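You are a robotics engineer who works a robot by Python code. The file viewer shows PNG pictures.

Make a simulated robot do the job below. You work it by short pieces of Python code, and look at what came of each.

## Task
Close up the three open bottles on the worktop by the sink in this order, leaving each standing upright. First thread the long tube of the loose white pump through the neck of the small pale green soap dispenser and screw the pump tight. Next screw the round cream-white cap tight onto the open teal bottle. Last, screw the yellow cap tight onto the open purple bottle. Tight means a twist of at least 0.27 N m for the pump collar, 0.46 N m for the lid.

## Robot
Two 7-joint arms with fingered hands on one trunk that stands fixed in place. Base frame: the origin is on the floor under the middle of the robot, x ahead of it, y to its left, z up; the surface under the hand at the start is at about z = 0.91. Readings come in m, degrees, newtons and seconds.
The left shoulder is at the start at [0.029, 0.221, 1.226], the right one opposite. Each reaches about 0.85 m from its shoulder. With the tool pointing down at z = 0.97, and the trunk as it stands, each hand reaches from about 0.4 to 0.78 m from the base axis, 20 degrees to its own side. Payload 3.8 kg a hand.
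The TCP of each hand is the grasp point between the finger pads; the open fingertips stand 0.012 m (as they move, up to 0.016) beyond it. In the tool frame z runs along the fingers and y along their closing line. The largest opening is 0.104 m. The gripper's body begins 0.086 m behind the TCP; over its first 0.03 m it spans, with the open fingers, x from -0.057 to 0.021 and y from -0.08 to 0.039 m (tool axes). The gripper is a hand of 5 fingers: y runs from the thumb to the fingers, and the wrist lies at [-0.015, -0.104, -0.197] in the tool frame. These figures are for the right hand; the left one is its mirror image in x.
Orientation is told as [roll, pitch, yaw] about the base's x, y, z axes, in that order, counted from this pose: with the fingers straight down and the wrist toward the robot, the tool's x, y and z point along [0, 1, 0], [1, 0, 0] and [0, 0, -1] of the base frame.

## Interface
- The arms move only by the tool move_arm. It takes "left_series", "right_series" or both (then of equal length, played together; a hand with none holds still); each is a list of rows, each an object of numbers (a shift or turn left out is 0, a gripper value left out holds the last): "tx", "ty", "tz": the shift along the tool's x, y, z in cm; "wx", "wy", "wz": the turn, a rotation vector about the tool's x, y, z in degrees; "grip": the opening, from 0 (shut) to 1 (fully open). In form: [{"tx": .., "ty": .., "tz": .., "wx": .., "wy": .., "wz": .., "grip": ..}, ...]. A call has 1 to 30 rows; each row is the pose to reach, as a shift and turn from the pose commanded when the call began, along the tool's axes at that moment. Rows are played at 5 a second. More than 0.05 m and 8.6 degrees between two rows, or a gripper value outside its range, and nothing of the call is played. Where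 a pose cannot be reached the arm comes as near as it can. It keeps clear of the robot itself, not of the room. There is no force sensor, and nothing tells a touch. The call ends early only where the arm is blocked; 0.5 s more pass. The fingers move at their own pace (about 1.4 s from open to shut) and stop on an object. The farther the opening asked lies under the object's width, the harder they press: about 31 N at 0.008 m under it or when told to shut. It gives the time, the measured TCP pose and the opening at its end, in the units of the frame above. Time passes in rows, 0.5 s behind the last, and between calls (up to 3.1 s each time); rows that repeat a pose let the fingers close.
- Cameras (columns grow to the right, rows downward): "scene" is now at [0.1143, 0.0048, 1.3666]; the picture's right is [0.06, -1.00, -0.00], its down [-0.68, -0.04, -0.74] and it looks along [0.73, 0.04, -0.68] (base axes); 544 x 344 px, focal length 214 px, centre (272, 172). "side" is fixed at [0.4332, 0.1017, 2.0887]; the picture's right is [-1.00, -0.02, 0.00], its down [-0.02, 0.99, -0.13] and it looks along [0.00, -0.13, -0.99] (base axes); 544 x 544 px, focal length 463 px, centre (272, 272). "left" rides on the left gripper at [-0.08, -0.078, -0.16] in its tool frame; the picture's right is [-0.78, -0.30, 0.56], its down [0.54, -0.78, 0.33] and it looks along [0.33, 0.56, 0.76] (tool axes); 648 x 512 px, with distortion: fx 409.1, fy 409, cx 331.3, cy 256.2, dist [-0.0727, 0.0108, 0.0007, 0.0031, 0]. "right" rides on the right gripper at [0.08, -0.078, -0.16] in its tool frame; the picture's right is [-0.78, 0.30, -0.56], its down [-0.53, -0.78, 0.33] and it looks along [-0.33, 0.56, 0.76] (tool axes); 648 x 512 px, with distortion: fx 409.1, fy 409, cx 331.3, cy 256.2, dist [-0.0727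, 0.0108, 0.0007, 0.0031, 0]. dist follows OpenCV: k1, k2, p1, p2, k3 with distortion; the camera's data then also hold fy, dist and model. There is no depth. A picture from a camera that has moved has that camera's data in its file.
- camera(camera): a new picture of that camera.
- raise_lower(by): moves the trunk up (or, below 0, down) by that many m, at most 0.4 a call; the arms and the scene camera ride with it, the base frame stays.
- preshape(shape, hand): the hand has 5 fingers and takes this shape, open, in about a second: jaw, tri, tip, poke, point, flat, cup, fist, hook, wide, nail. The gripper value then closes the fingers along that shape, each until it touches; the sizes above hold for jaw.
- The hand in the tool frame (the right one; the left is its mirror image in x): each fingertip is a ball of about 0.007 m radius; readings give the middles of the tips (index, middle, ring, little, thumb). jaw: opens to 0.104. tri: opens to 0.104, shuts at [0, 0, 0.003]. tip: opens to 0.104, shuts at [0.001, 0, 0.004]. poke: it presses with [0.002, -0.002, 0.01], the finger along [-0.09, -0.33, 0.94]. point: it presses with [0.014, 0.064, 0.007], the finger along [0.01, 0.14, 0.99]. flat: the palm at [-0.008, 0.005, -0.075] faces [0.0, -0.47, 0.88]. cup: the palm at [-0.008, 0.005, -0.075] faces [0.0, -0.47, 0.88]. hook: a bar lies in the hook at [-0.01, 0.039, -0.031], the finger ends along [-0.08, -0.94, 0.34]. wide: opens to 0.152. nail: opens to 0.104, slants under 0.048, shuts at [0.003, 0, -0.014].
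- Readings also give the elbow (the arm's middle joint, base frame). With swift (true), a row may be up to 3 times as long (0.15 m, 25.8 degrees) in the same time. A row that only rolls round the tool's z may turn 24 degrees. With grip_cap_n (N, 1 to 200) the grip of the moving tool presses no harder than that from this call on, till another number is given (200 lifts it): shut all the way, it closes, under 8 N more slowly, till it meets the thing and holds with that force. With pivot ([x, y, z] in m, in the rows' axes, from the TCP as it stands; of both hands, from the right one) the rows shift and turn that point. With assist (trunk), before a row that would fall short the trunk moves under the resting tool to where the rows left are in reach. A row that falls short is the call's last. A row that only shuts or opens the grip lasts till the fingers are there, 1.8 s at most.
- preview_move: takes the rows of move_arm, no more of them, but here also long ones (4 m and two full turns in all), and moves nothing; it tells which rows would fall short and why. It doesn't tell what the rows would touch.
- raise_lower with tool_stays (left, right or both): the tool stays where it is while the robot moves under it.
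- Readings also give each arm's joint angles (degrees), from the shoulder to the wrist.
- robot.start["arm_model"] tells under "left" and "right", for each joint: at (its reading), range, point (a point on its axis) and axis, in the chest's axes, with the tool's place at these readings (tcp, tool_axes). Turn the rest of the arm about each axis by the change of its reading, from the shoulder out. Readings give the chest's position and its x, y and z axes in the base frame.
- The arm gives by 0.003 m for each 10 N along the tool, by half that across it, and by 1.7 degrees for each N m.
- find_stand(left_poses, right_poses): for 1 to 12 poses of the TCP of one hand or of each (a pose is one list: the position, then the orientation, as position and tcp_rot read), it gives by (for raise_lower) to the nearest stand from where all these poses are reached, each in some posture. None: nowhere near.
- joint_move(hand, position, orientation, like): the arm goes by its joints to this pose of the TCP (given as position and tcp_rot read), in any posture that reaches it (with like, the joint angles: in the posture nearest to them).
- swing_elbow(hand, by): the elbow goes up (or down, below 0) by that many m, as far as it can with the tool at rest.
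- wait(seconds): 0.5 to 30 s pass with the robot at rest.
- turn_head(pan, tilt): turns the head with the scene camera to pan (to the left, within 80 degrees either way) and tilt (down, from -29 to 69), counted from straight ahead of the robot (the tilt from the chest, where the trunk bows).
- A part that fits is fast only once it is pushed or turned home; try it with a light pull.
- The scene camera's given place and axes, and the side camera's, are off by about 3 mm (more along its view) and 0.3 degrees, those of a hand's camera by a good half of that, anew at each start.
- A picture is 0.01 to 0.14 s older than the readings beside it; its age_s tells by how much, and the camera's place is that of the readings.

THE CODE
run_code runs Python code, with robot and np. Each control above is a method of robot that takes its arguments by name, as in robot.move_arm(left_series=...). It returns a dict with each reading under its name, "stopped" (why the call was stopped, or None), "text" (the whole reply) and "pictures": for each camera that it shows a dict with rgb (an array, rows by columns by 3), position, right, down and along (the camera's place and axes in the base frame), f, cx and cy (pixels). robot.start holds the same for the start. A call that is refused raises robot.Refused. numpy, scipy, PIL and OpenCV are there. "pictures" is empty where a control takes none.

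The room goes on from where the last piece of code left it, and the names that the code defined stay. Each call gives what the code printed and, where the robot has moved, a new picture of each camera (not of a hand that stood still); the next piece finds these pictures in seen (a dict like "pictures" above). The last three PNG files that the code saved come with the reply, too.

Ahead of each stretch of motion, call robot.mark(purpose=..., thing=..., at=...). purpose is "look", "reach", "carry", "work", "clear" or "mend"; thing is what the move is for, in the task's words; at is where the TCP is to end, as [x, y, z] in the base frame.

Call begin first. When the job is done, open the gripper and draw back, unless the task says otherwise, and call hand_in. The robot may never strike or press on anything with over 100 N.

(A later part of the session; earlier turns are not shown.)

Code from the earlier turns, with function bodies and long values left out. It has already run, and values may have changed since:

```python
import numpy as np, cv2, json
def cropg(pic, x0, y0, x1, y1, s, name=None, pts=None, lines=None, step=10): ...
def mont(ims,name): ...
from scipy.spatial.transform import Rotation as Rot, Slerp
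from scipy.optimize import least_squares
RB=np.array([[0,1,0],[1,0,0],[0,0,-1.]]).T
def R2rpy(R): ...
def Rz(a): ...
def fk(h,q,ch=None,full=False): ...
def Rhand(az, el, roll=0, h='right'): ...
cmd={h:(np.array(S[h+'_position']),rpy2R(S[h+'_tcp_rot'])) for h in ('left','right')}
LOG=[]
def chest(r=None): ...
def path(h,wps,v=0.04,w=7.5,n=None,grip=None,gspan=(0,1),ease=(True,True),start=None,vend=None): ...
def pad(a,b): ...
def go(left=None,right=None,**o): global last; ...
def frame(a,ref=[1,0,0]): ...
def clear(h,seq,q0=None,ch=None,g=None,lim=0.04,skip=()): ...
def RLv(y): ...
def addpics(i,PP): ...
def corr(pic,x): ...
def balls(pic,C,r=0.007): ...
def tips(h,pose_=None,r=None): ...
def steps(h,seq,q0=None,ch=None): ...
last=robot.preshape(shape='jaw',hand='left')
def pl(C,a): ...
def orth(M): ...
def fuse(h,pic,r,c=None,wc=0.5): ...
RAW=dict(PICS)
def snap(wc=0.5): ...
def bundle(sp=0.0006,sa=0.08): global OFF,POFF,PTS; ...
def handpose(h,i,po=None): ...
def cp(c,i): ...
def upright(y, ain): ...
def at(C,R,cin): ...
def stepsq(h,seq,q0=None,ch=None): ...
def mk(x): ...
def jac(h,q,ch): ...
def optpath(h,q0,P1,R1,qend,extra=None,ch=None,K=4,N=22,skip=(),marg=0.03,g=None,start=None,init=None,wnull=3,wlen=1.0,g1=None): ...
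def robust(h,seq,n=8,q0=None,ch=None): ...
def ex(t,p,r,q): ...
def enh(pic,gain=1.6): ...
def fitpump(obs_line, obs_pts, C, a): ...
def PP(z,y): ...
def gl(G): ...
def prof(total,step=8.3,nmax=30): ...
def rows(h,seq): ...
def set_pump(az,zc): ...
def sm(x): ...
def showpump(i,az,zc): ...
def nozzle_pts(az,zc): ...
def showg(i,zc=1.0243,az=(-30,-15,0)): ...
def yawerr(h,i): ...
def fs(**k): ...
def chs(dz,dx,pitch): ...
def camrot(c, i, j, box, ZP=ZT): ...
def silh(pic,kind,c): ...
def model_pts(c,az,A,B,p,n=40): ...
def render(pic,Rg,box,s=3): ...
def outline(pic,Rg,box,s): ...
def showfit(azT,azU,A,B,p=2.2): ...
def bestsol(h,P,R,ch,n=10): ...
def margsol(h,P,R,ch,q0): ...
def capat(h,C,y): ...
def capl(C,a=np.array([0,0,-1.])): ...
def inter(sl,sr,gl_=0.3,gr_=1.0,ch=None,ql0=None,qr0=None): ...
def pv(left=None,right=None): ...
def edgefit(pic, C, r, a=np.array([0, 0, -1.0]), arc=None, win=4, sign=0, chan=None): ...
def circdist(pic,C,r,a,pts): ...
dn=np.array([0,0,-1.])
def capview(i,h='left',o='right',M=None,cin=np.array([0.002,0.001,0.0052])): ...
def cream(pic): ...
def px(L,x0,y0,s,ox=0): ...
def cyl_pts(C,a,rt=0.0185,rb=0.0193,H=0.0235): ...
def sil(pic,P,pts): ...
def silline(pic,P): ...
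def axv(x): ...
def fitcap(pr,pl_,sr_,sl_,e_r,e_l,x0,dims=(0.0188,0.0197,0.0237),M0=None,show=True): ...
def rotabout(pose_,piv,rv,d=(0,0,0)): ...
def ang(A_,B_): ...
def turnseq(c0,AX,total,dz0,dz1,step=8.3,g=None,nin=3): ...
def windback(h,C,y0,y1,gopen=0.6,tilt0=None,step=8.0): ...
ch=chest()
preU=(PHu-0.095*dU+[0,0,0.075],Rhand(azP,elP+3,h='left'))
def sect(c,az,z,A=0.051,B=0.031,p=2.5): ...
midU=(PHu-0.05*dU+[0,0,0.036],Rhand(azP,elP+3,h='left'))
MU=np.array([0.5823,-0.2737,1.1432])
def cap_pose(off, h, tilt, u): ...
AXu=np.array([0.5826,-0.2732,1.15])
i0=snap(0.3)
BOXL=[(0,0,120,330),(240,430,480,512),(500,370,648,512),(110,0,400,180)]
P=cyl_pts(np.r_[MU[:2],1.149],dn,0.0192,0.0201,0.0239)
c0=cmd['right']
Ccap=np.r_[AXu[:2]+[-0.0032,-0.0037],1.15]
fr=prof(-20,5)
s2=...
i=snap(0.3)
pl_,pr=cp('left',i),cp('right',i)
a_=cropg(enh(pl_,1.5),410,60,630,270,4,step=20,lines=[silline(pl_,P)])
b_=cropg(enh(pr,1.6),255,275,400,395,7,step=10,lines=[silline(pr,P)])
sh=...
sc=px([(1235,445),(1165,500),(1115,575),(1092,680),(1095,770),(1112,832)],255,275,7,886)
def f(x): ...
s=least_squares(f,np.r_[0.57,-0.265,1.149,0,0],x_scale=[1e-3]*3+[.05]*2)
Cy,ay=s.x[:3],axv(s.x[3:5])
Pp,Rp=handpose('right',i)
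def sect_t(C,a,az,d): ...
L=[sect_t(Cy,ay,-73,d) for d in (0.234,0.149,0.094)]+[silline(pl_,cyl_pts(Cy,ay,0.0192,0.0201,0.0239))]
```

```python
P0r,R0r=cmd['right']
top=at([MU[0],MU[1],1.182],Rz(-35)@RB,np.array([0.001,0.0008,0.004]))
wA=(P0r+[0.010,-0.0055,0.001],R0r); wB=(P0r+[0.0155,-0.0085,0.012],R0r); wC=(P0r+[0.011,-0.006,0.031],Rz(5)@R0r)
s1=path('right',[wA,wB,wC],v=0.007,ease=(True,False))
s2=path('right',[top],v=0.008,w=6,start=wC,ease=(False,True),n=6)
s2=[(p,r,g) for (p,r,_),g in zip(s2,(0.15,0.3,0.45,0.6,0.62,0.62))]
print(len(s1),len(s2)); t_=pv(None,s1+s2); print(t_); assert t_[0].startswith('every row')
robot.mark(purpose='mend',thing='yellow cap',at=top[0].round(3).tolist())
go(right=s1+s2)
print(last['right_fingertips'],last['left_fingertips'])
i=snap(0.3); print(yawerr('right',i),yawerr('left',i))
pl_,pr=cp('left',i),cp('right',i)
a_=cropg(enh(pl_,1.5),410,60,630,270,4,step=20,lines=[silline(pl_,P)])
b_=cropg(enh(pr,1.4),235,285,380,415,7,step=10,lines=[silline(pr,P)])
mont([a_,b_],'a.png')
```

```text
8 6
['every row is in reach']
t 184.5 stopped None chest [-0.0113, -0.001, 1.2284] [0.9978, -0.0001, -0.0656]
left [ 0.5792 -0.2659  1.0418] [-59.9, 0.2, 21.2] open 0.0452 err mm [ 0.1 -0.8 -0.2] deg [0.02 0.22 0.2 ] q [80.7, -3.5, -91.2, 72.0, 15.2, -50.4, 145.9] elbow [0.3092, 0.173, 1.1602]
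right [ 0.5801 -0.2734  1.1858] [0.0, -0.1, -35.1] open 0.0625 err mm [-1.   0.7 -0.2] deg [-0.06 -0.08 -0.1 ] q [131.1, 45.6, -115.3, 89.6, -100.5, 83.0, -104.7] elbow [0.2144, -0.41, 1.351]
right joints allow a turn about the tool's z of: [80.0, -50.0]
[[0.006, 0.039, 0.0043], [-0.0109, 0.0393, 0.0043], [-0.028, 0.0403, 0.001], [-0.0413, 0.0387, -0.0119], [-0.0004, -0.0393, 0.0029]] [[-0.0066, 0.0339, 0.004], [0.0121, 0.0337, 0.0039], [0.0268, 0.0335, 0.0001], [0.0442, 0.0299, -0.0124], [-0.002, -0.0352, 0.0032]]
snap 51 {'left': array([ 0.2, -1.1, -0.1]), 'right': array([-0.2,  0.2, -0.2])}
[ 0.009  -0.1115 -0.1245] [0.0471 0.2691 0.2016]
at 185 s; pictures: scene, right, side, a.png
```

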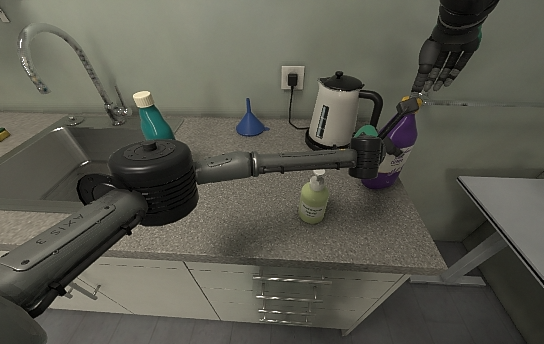

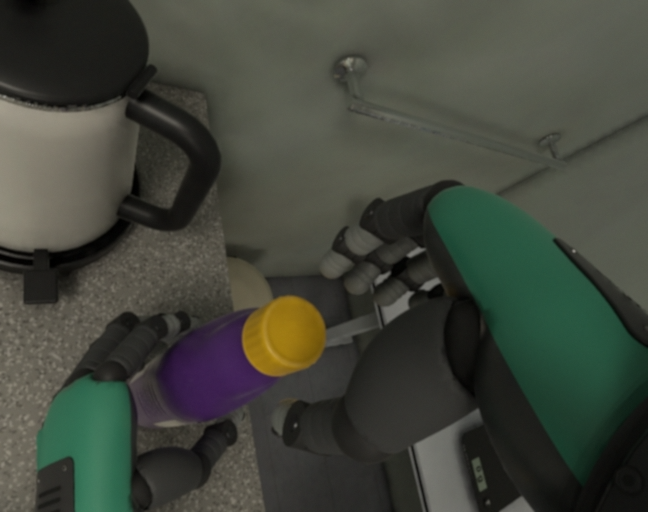

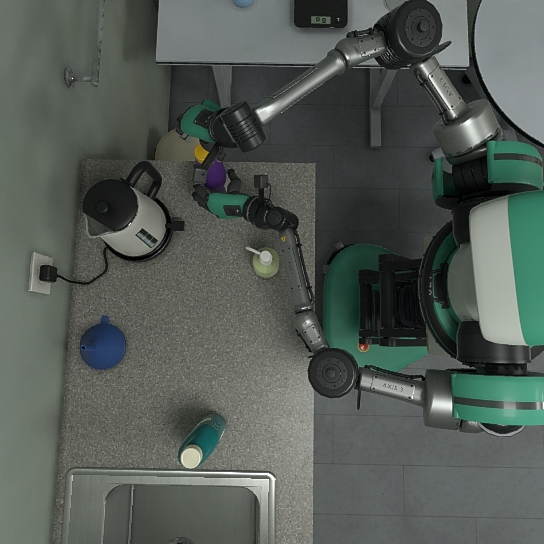

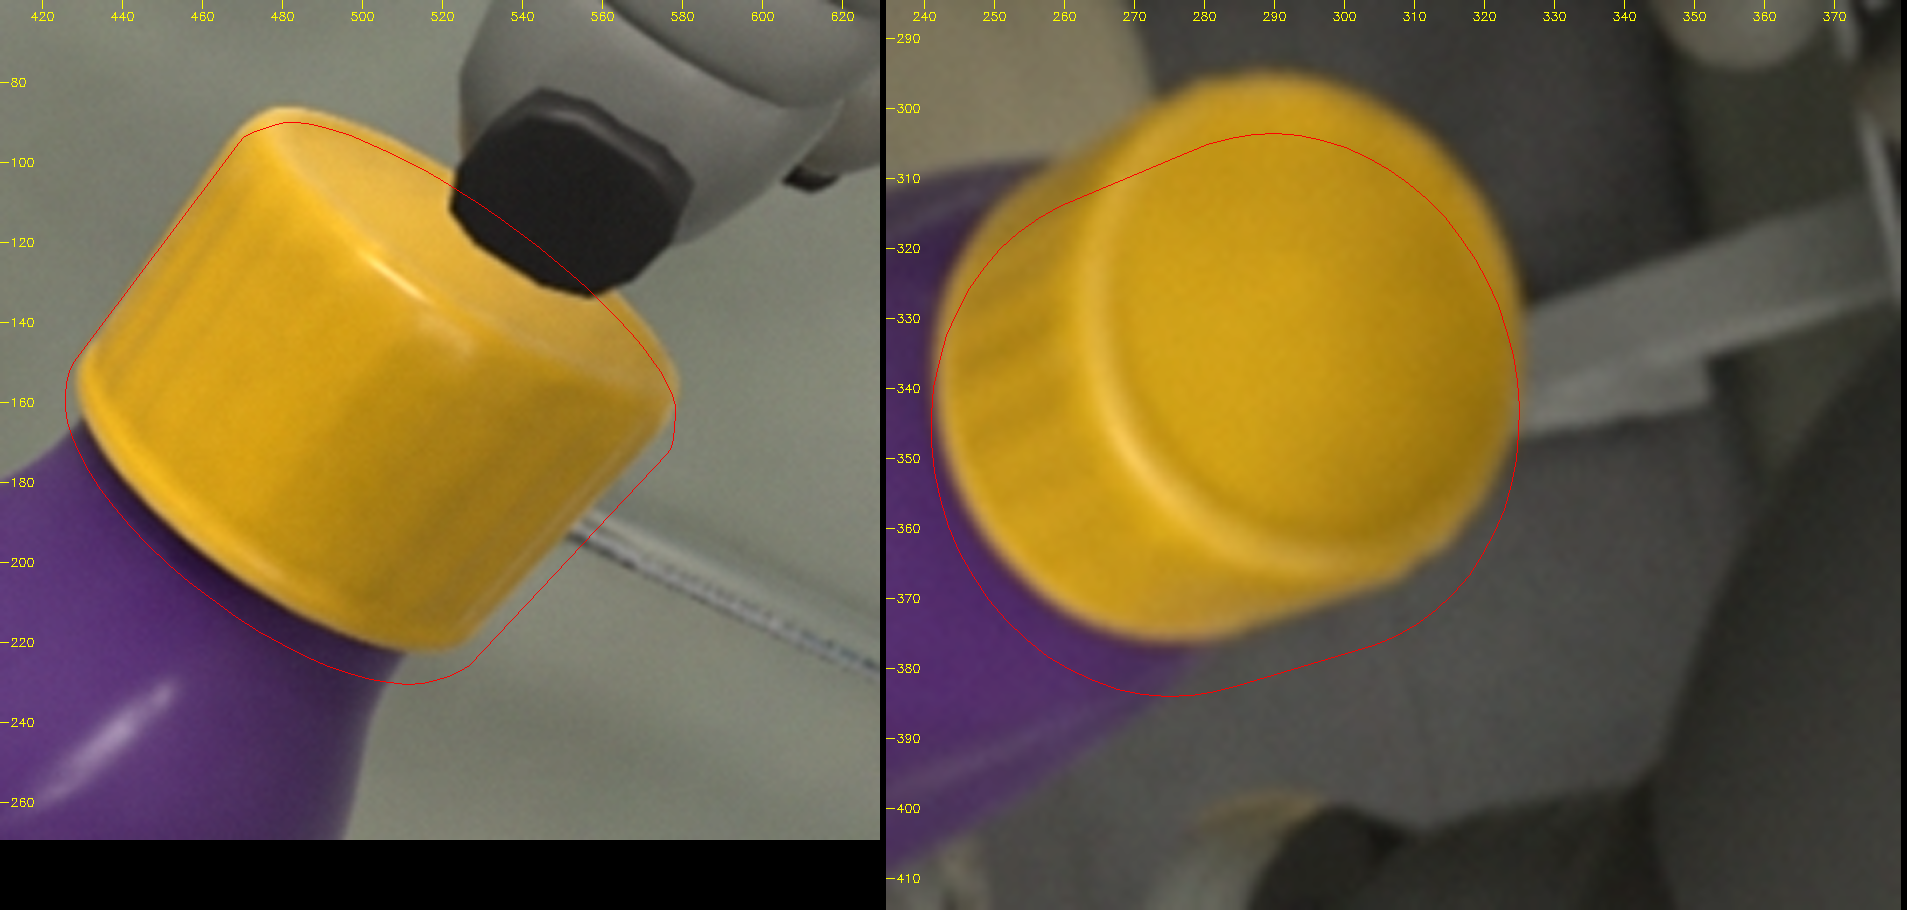

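```python
sh=px([(290,106),(245,122),(185,200),(120,295),(76,370),(85,420),(140,495),(240,575),(340,632),(420,652),(470,635),(560,545),(650,450),(679,385),(650,330),(380,135)],410,60,4)
sc=px([(1270,70),(1380,105),(1470,180),(1520,290),(1525,400),(1490,495),(1410,570),(1300,612),(1180,645),(1070,625),(985,545),(935,420),(945,290),(1000,205),(1100,140),(1190,85)],235,285,7,886)
def f(x):
    Pc=cyl_pts(x[:3],axv(x[3:5]),0.0192,0.0201,0.0239); return np.r_[sil(pl_,Pc,sh),sil(pr,Pc,sc)]
s=least_squares(f,np.r_[0.584,-0.275,1.149,0,0],x_scale=[1e-3]*3+[.05]*2); Cy,ay=s.x[:3],axv(s.x[3:5]); print(Cy.round(4),ay.round(3),np.degrees(np.arccos(-ay[2])),s.fun.round(1))
Pp,Rp=handpose('right',i); print('cap in tool',Rp.T@(Cy-Pp))
mont([cropg(enh(RAW[('left',j)],1.6),190,80,600,490,2,step=50) for j in (48,i)],'a.png')
```

```text
[ 0.5862 -0.275   1.1495] [-0.03  -0.002 -1.   ] 1.7054044010621239 [-0.1 -0.   0.5 -0.3  0.   0.5  0.4 -0.3  0.3  0.5 -0.6  1.   2.1  1.4
  0.6 -0.3  1.4  0.5  0.8  0.5  0.1 -0.2 -0.3 -0.6 -0.1  1.7  1.6  1.5
  1.5  0.8  0.6  1.8]
cap in tool [0.0021 0.0049 0.0364]
at 185 s; pictures: a.png
```

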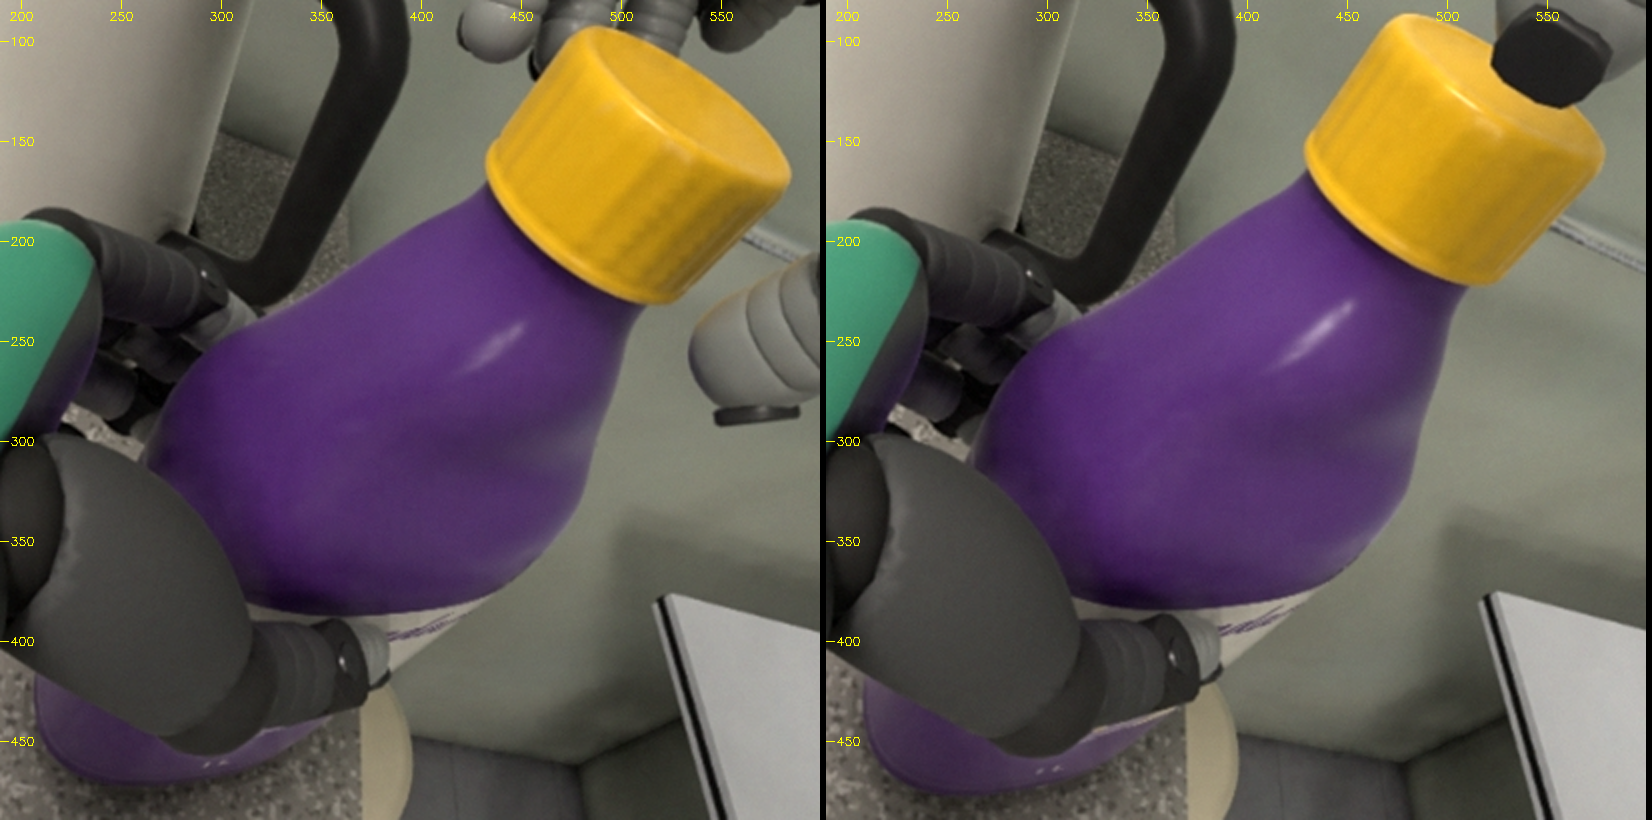

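```python
P0r,R0r=cmd['right']; tgt=(P0r+R0r@np.array([0.0011,0.0036,0.0322]),R0r)
s1=path('right',[(P0r+R0r@np.array([0.001,0.003,0.015]),R0r),tgt],v=0.011)
robot.mark(purpose='mend',thing='yellow cap',at=tgt[0].round(3).tolist())
go(right=s1+[(*tgt,0.45),(*tgt,0.1)])
print(last['right_fingertips'])
i=snap(0.3); i0=i; print(yawerr('right',i),yawerr('left',i))
camrot('left',51,i,BOXL)
pl_,pr=cp('left',i),cp('right',i)
P=cyl_pts(Cy,dn,0.0192,0.0201,0.0239)
def pinchview(i):
    pl_,pr=cp('left',i),cp('right',i); Pp,Rp=handpose('right',i)
    Pt=cyl_pts(Pp+Rp@np.array([0.0,0.0015,0.004]),Rp[:,2],0.0192,0.0201,0.0239)
    a_=cropg(enh(pl_,1.5),410,60,630,270,4,step=20,lines=[silline(pl_,P)])
    b_=cropg(enh(pr,1.5),255,275,400,395,7,step=10,lines=[silline(pr,Pt)])
    mont([a_,b_],'a.png')
pinchview(i)
```

```text
t 187.9 stopped None chest [-0.0113, -0.001, 1.2284] [0.9978, 0.0001, -0.0657]
left [ 0.5801 -0.2646  1.0428] [-59.8, 0.4, 21.3] open 0.0451 err mm [1.  0.5 0.8] deg [0.04 0.45 0.3 ] q [80.7, -3.6, -91.1, 71.8, 15.5, -50.4, 145.8] elbow [0.3083, 0.1718, 1.1599]
right [ 0.5837 -0.2735  1.1527] [0.0, -0.1, -35.1] open 0.0268 err mm [-1.   1.7 -1.1] deg [-0.06 -0.08 -0.1 ] q [128.3, 46.3, -116.4, 91.4, -103.0, 80.4, -102.1] elbow [0.2173, -0.4124, 1.3421]
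right joints allow a turn about the tool's z of: [90.0, -50.0]
[[0.0062, 0.0238, 0.0035], [-0.0109, 0.0233, 0.0043], [-0.0282, 0.017, 0.0009], [-0.0429, 0.0194, -0.012], [0.0003, -0.0214, 0.0031]]
snap 52 {'left': array([ 0.4, -0.1,  0.2]), 'right': array([-0.7,  0.5, -1. ])}
[-0.0315 -0.0755 -0.1869] [0.0106 0.4566 0.282 ]
left 306 rms 1.14 turn (base xyz, deg) [-0.16  0.07  0.04] shift mm [0.7 0.6 0.2]
at 188 s; pictures: scene, right, side, a.png
```

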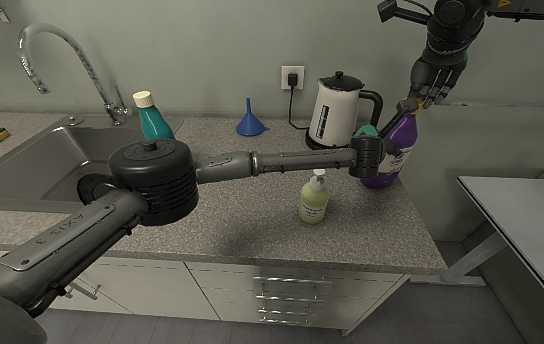

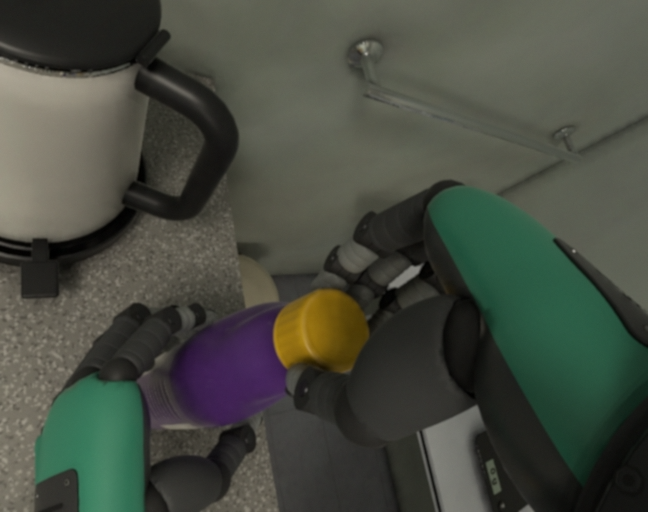

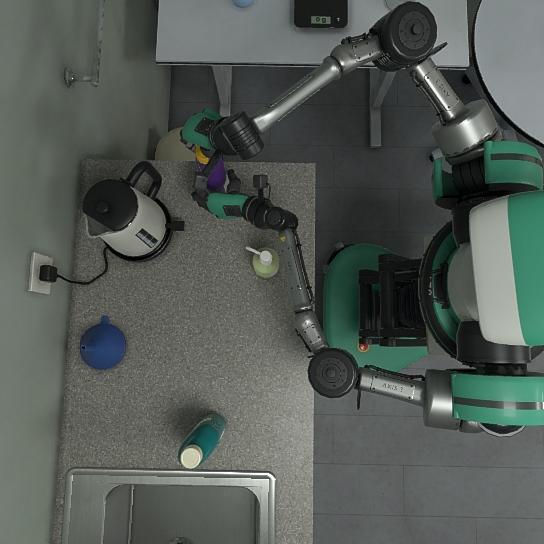

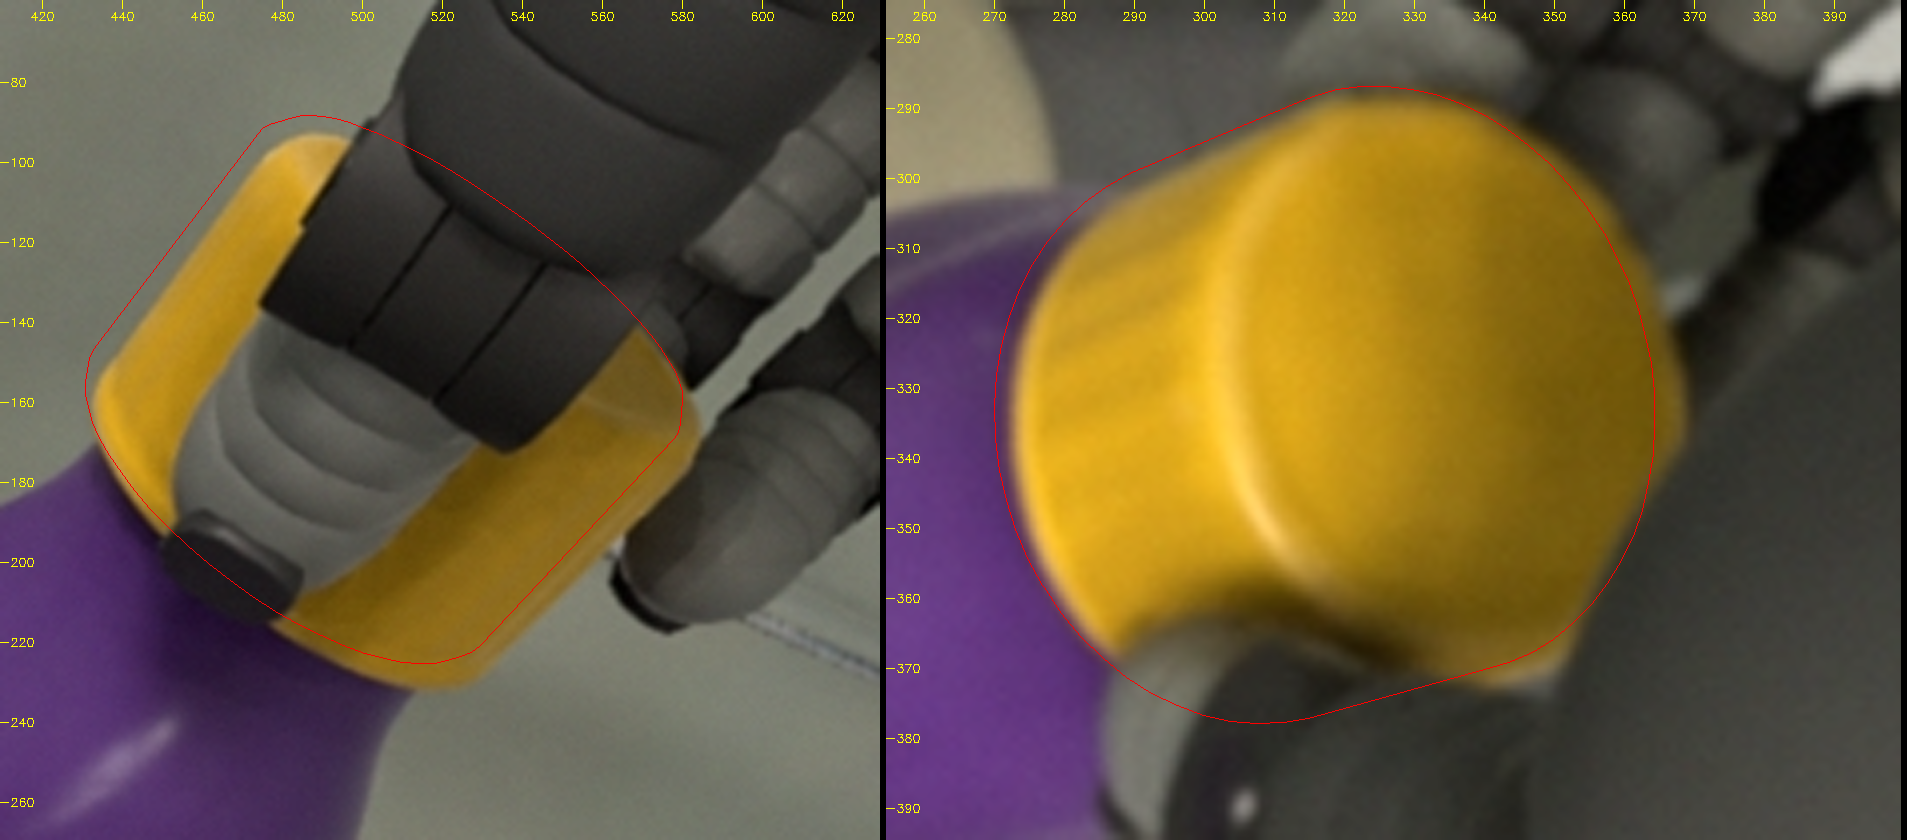

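```python
def tighten(deg,dx,n=None):
    c0=cmd['right']; Cc_=c0[0]+c0[1]@np.array([-0.0015,0.001,0.004]); fr=prof(deg,5); o_=[]
    for f in fr:
        p,r=rotabout(c0,Cc_,np.radians(deg*f)*np.array([0,0,1.])); o_.append((p+r@np.array([dx*f,0,0]),r,None))
    return o_
s2=tighten(-15,-0.002)
robot.mark(purpose='work',thing='yellow cap',at=s2[-1][0].round(3).tolist())
go(right=s2)
print(last['right_fingertips'])
i=snap(0.3); print(yawerr('right',i),yawerr('left',i))
camrot('left',51,i,BOXL)
pinchview(i)
```

```text
t 189.3 stopped None chest [-0.0111, -0.001, 1.2284] [0.9978, 0.0, -0.0658]
left [ 0.5772 -0.2671  1.0437] [-59.8, 0.3, 20.6] open 0.0451 err mm [-1.9 -2.   1.7] deg [ 0.08  0.35 -0.4 ] q [80.8, -3.6, -91.1, 71.8, 15.5, -49.9, 145.6] elbow [0.3083, 0.1718, 1.1599]
right [ 0.5827 -0.2759  1.153 ] [0.5, 0.0, -49.4] open 0.0249 err mm [-0.9  0.7 -0.8] deg [ 0.32 -0.38  0.6 ] q [127.5, 41.8, -116.8, 87.7, -102.5, 87.8, -89.4] elbow [0.2308, -0.3977, 1.3474]
right joints allow a turn about the tool's z of: [70.0, -70.0]
[[0.0068, 0.0219, 0.004], [-0.0102, 0.0238, 0.004], [-0.0284, 0.0159, 0.001], [-0.0436, 0.0183, -0.012], [-0.0053, -0.0225, 0.0024]]
snap 53 {'left': array([-0.6, -1.5,  1. ]), 'right': array([-0.6,  0.5, -0.8])}
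[ 0.2654 -0.4555  0.5687] [ 0.0328  0.3352 -0.3064]
left 284 rms 2.37 turn (base xyz, deg) [-0.24 -0.03 -0.45] shift mm [0.1 0.7 0.8]
at 189 s; pictures: scene, right, side, a.png
```

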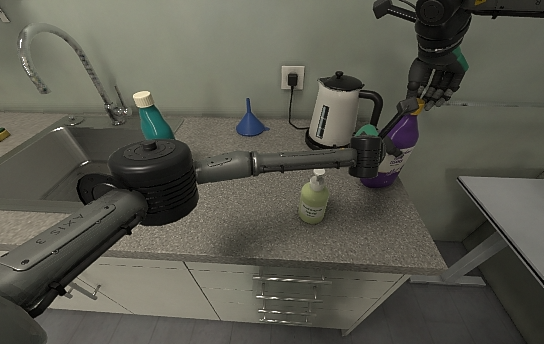

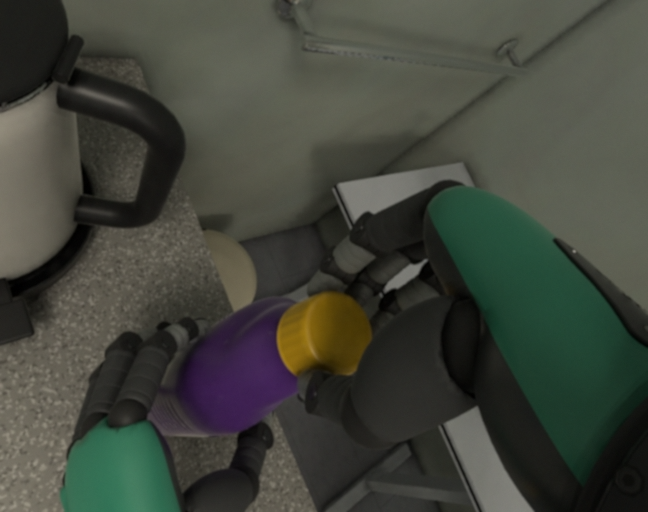

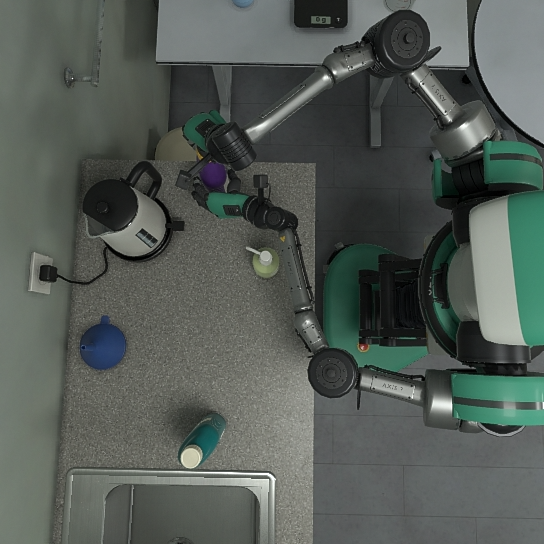

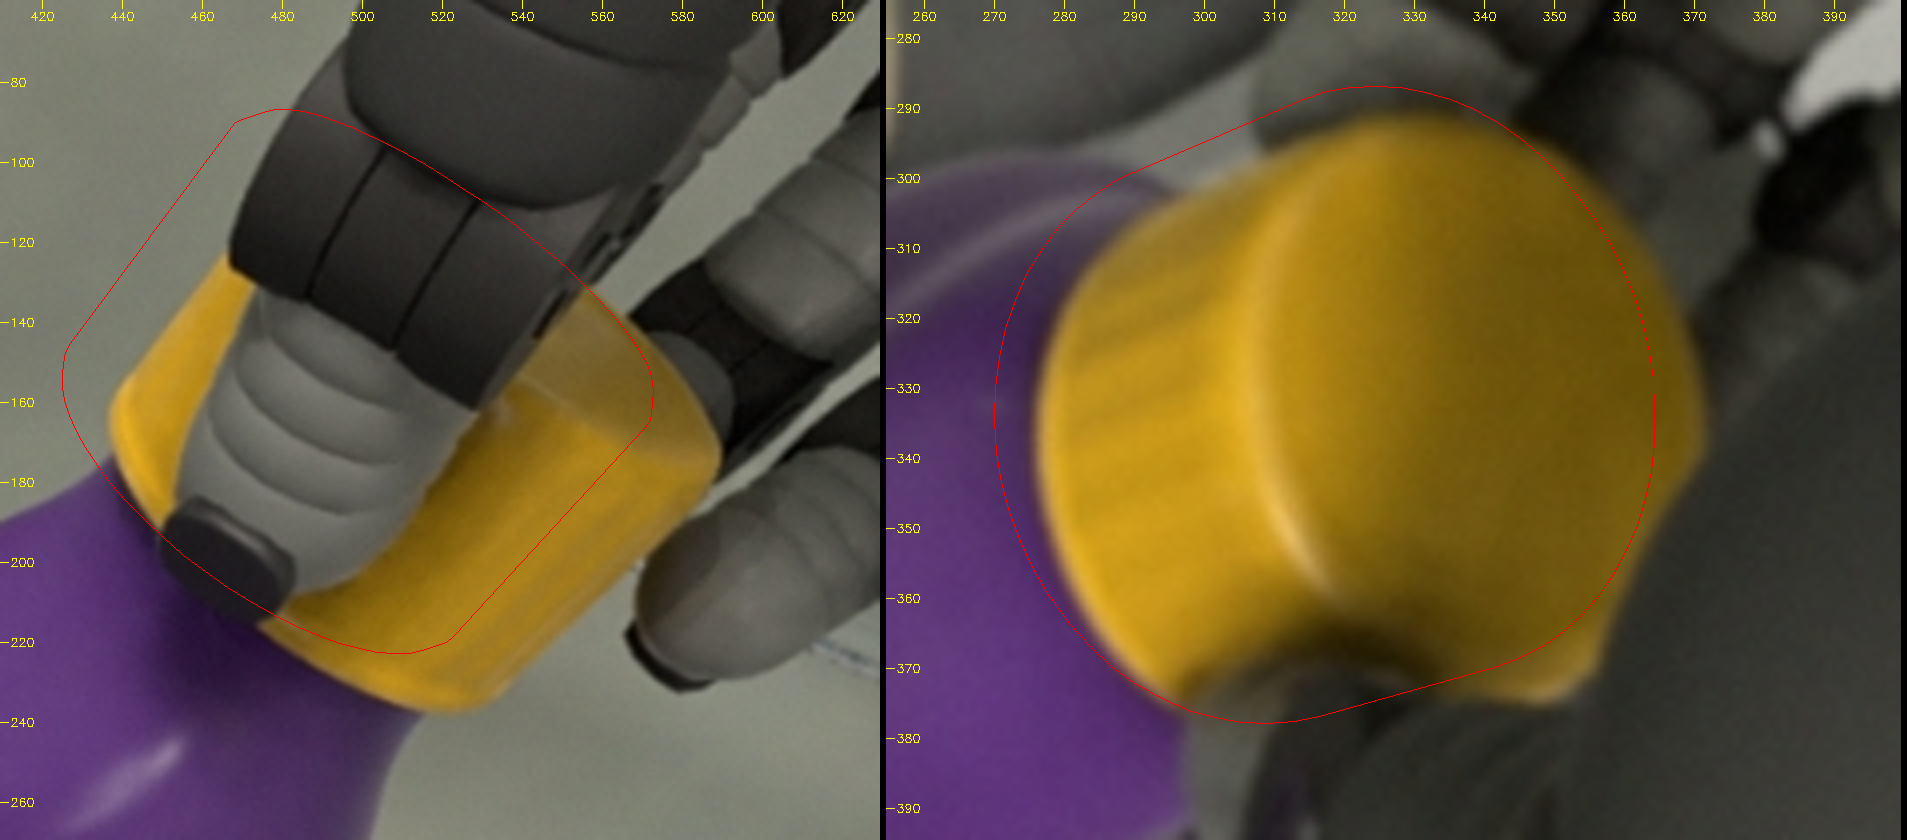

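```python
s2=[(p,r,0.0) for p,r,g in tighten(-9,-0.001)]
robot.mark(purpose='work',thing='yellow cap',at=s2[-1][0].round(3).tolist())
go(right=s2)
print(last['right_fingertips'])
i=snap(0.3); print(yawerr('right',i),yawerr('left',i))
camrot('left',51,i,BOXL)
pinchview(i)
```

```text
t 190.6 stopped None chest [-0.011, -0.001, 1.2284] [0.9978, 0.0, -0.0659]
left [ 0.5771 -0.2672  1.0437] [-59.9, 0.4, 20.2] open 0.0461 err mm [-2.  -2.1  1.7] deg [-0.05  0.41 -0.8 ] q [80.8, -3.3, -91.1, 71.9, 15.8, -49.2, 145.2] elbow [0.3109, 0.1724, 1.1611]
right [ 0.5821 -0.2765  1.1528] [0.3, 0.0, -58.0] open 0.0245 err mm [-0.9  0.7 -1. ] deg [ 0.16 -0.26  1.  ] q [126.7, 38.6, -116.9, 84.3, -101.2, 92.6, -82.9] elbow [0.2401, -0.3849, 1.3497]
right joints allow a turn about the tool's z of: [60.0, -80.0]
[[0.008, 0.0217, 0.0042], [-0.012, 0.0232, 0.0035], [-0.0284, 0.0159, 0.001], [-0.0436, 0.0183, -0.012], [-0.0066, -0.0213, 0.0015]]
snap 54 {'left': array([-0.5, -1.8,  0.9]), 'right': array([-0.8,  0.8, -0.7])}
[ 0.0948 -0.2379  0.9926] [-0.0871  0.3699 -0.8066]
left 287 rms 2.01 turn (base xyz, deg) [-0.31 -0.04 -1.  ] shift mm [0.7 1.8 0.5]
at 191 s; pictures: scene, right, side, a.png
```

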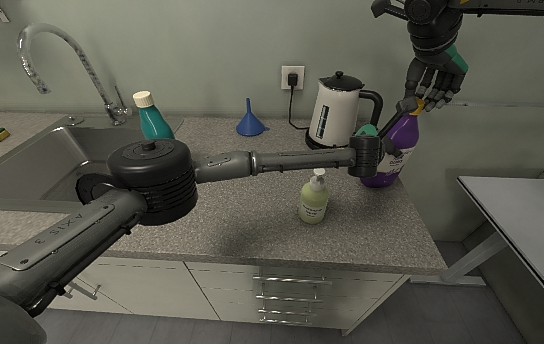

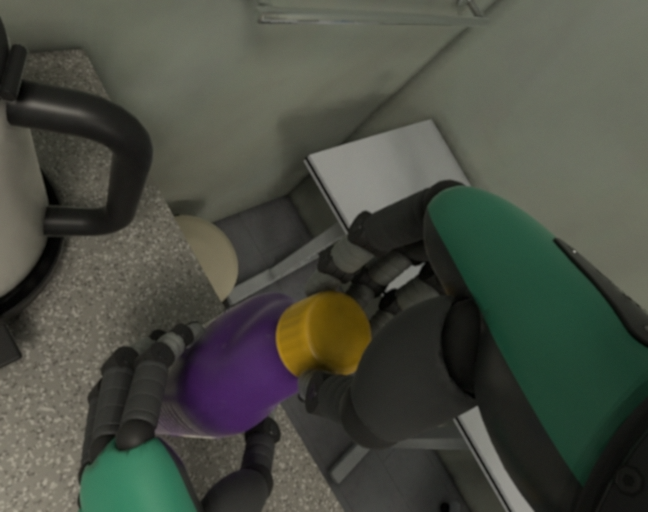

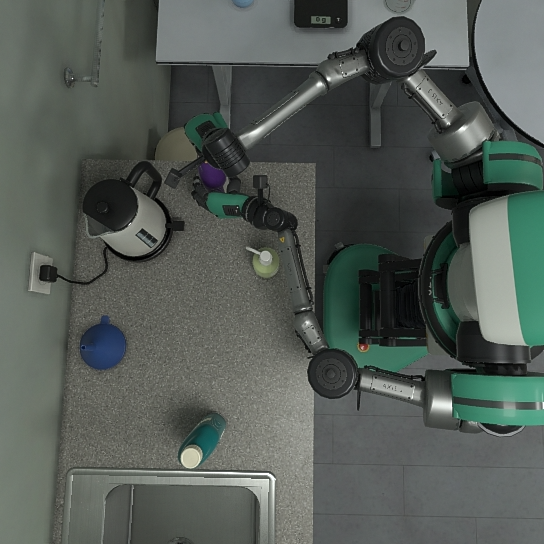

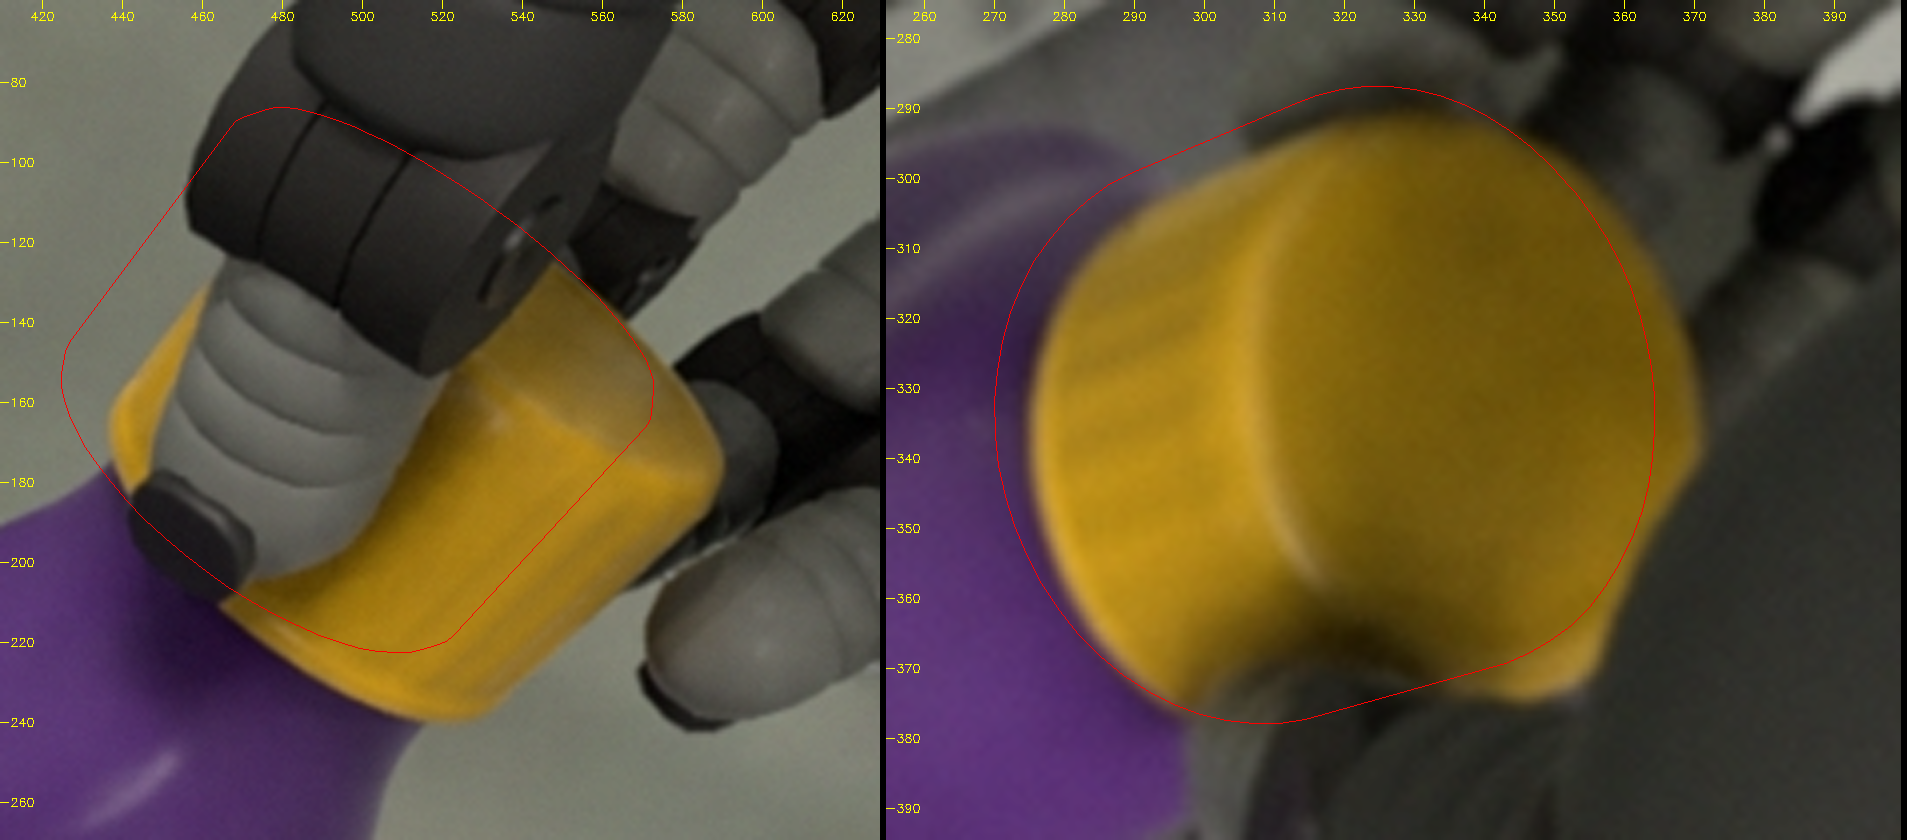

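```python
P0r,R0r=cmd['right']
tgt=(P0r+[-0.035,-0.035,0.10],R0r)
sr=[(P0r,R0r,0.6)]+path('right',[(P0r+[0.002,0.001,0.04],R0r),tgt],v=0.022)
sr=[(p,r,min(0.85,0.6+0.06*k)) for k,(p,r,g) in enumerate(sr)]
t_=pv(None,sr); print(t_); assert t_[0].startswith('every row')
clear('right',sr[2:],g=0.6,lim=0.06); inter([(*cmd['left'],None)],sr,0.4,0.85)
robot.mark(purpose='clear',thing='yellow cap',at=tgt[0].round(3).tolist())
go(right=sr)
i=snap(0.3); print(yawerr('right',i),yawerr('left',i))
camrot('left',54,i,BOXL)
mont([cropg(enh(RAW[('left',j)],1.6),190,70,610,490,2,step=50) for j in (48,i)],'a.png')
```

```text
['every row is in reach']
right clearances {'purple': (0.018, 0, 'thumb')} q end [ 137.   42. -114.   83.  -98.  101.  -92.]
hand to hand (0.045, 0, 'palm', 'thumb') steps 1.0 2.0 err 0.0001 0.0002 [ 81.  -3. -91.  72.  15. -50. 146.] [ 137.   42. -114.   83.  -98.  101.  -92.]
t 193.9 stopped None chest [-0.0119, 0.0003, 1.2309] [0.9979, 0.0, -0.0642]
left [ 0.579  -0.2651  1.0426] [-59.8, 0.2, 21.0] open 0.0461 err mm [-0.1 -0.   0.6] deg [ 0.12  0.26 -0.  ] q [80.4, -3.6, -91.3, 71.8, 14.9, -50.1, 146.1] elbow [0.3087, 0.1753, 1.1648]
right [ 0.5477 -0.3127  1.2526] [0.1, 0.1, -58.9] open 0.0881 err mm [-0.3 -0.5 -1.2] deg [ 0.14 -0.03  0.1 ] q [136.9, 42.8, -114.8, 83.2, -98.0, 101.0, -92.0] elbow [0.2061, -0.3992, 1.3789]
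right joints allow a turn about the tool's z of: [50.0, -70.0]
snap 55 {'left': array([-0.2, -0.2,  0.4]), 'right': array([-0.5, -0.8, -0.9])}
[ 0.1138 -0.0297  0.1052] [0.1186 0.2221 0.113 ]
left 276 rms 0.91 turn (base xyz, deg) [ 0.33 -0.09  0.97] shift mm [-0.5 -1.7 -0.9]
at 194 s; pictures: scene, right, side, a.png
```

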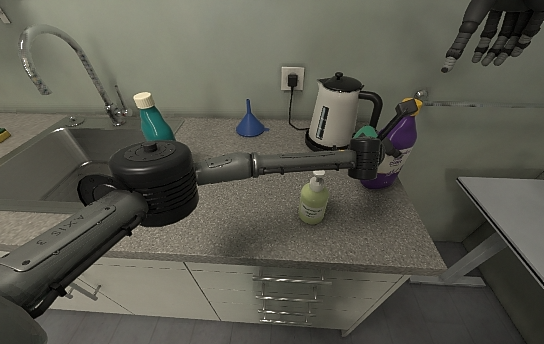

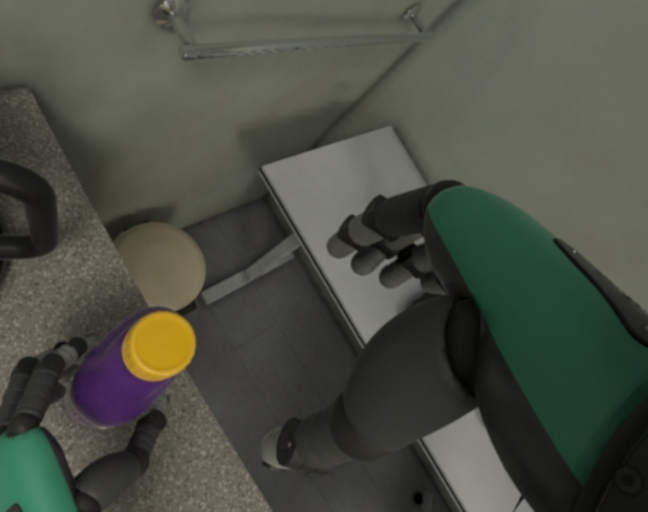

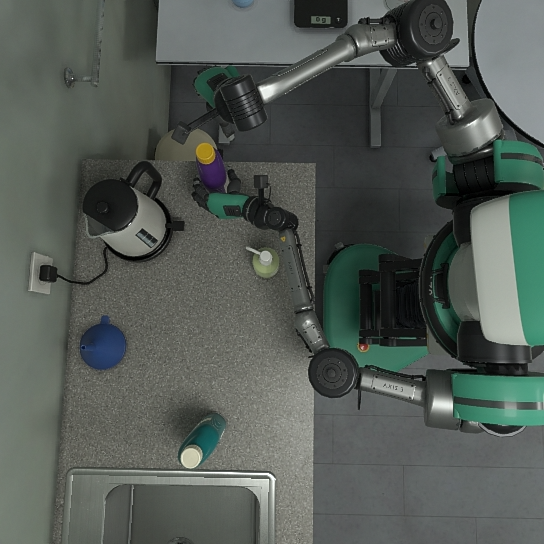

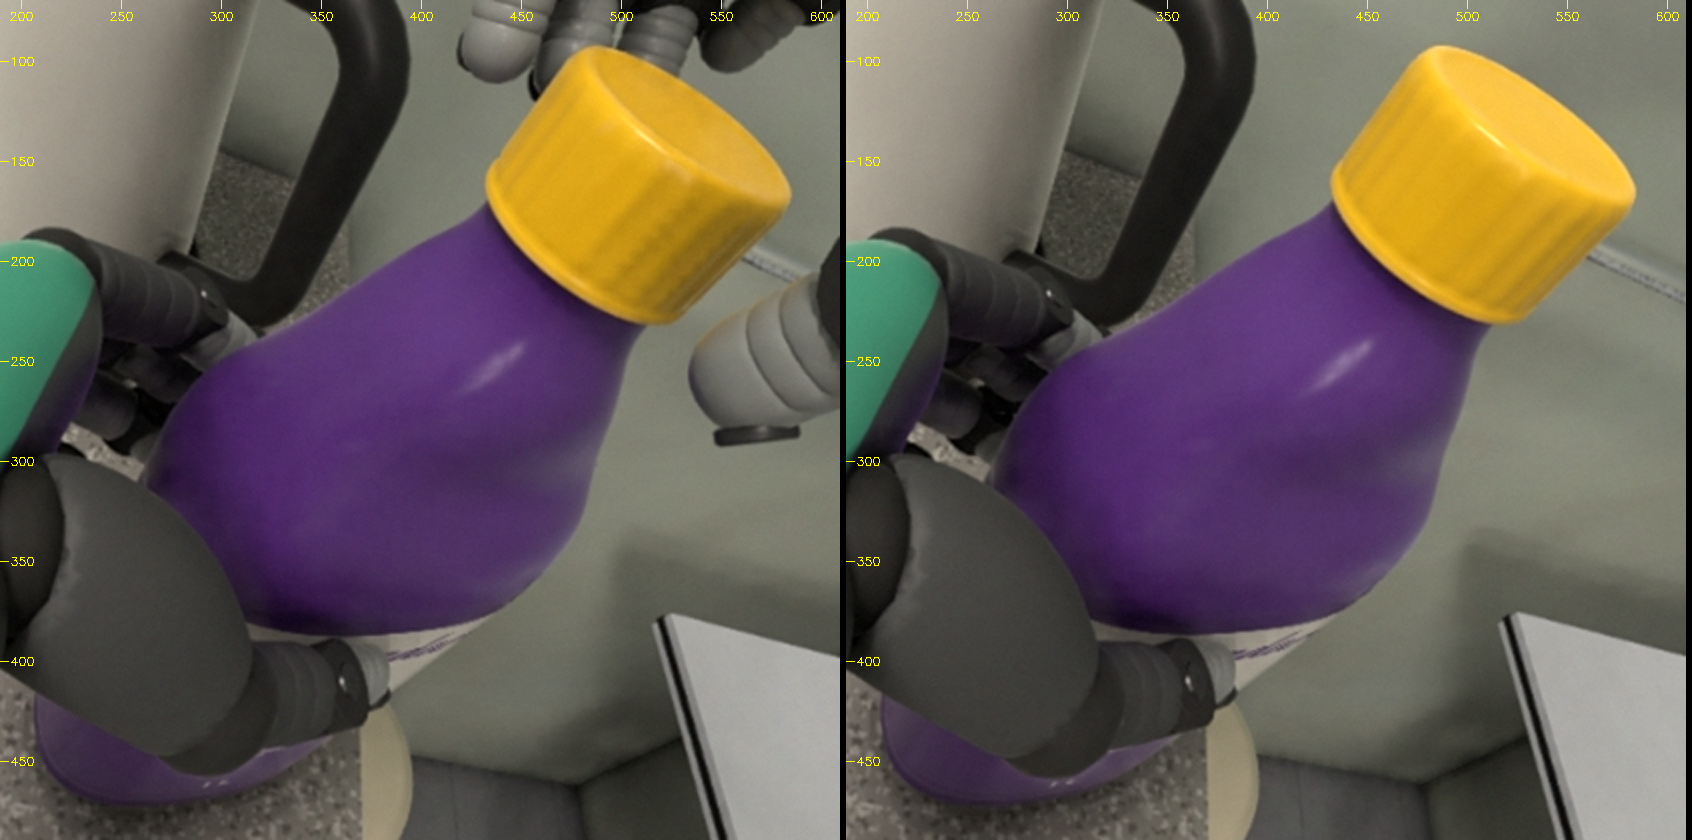

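```python
Pl_,Rl_=cmd['left']
endL=(np.array([0.50,-0.02,1.20]),Rhand(-58,36,h='left'))
sl=path('left',[midU,preU,endL],v=0.022,w=3)
Q,e=stepsq('left',sl); print(len(sl),np.abs(np.diff(Q,axis=0)).max().round(0),Q[-1].round(0),e)
clear('left',path('left',[midU,preU,endL],v=0.008,w=3),g=1.0,lim=0.08); inter(sl,[(*cmd['right'],None)],1.0,0.85)
t_=pv(sl,None); print(t_)
robot.mark(purpose='clear',thing='purple bottle',at=endL[0].round(3).tolist())
go(left=[(Pl_,Rl_,g) for g in (0.5,0.62,0.78,1.0)])
print(last['left_fingertips'])
i=snap(0.5)
mont([cropg(enh(RAW[('left',j)],1.6),190,70,610,490,2,step=50) for j in (41,i)],'a.png')
```

```text
17 5.0 [ 97.  40. -79. 125.  41. -78. 139.] 0.0001985470046109508
left clearances {'green': (0.065, 0, 'wrist'), 'purple': (0.009, 0, 'knuck'), 'kettle': (0.069, 0, 'fing'), 'pump': (0.036, 5, 'palm')} q end [ 97.  40. -79. 125.  41. -78. 139.]
hand to hand (0.069, 0, 'cam', 'thumb') steps 5.0 1.0 err 0.0002 0.0 [ 97.  40. -79. 125.  41. -78. 139.] [ 137.   42. -115.   83.  -98.  101.  -92.]
['every row is in reach']
t 200.7 stopped None chest [-0.0119, 0.0005, 1.2309] [0.9979, 0.0, -0.0642]
left [ 0.5791 -0.265   1.0428] [-60.0, 0.2, 21.2] open 0.0979 err mm [-0.   0.1  0.8] deg [-0.07  0.19  0.2 ] q [80.4, -3.5, -91.3, 71.8, 14.9, -50.1, 146.1] elbow [0.3102, 0.1738, 1.1641]
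right [ 0.548  -0.3123  1.2523] [0.1, 0.1, -58.9] open 0.0881 err mm [ 0.  -0.1 -1.5] deg [ 0.14 -0.03  0.1 ] q [136.8, 42.7, -114.8, 83.1, -98.0, 101.0, -92.0] elbow [0.2084, -0.3987, 1.3785]
left joints allow a turn about the tool's z of: [60.0, -80.0]
[[-0.006, 0.0576, 0.0027], [0.0103, 0.0583, 0.0029], [0.0287, 0.0598, 0.0002], [0.0427, 0.0571, -0.0193], [-0.0006, -0.0589, 0.0024]]
snap 56 {'left': array([-0. , -0.1,  0.4]), 'right': array([-0.2, -0.3, -0.8])}
at 201 s; pictures: scene, left, side, a.png
```

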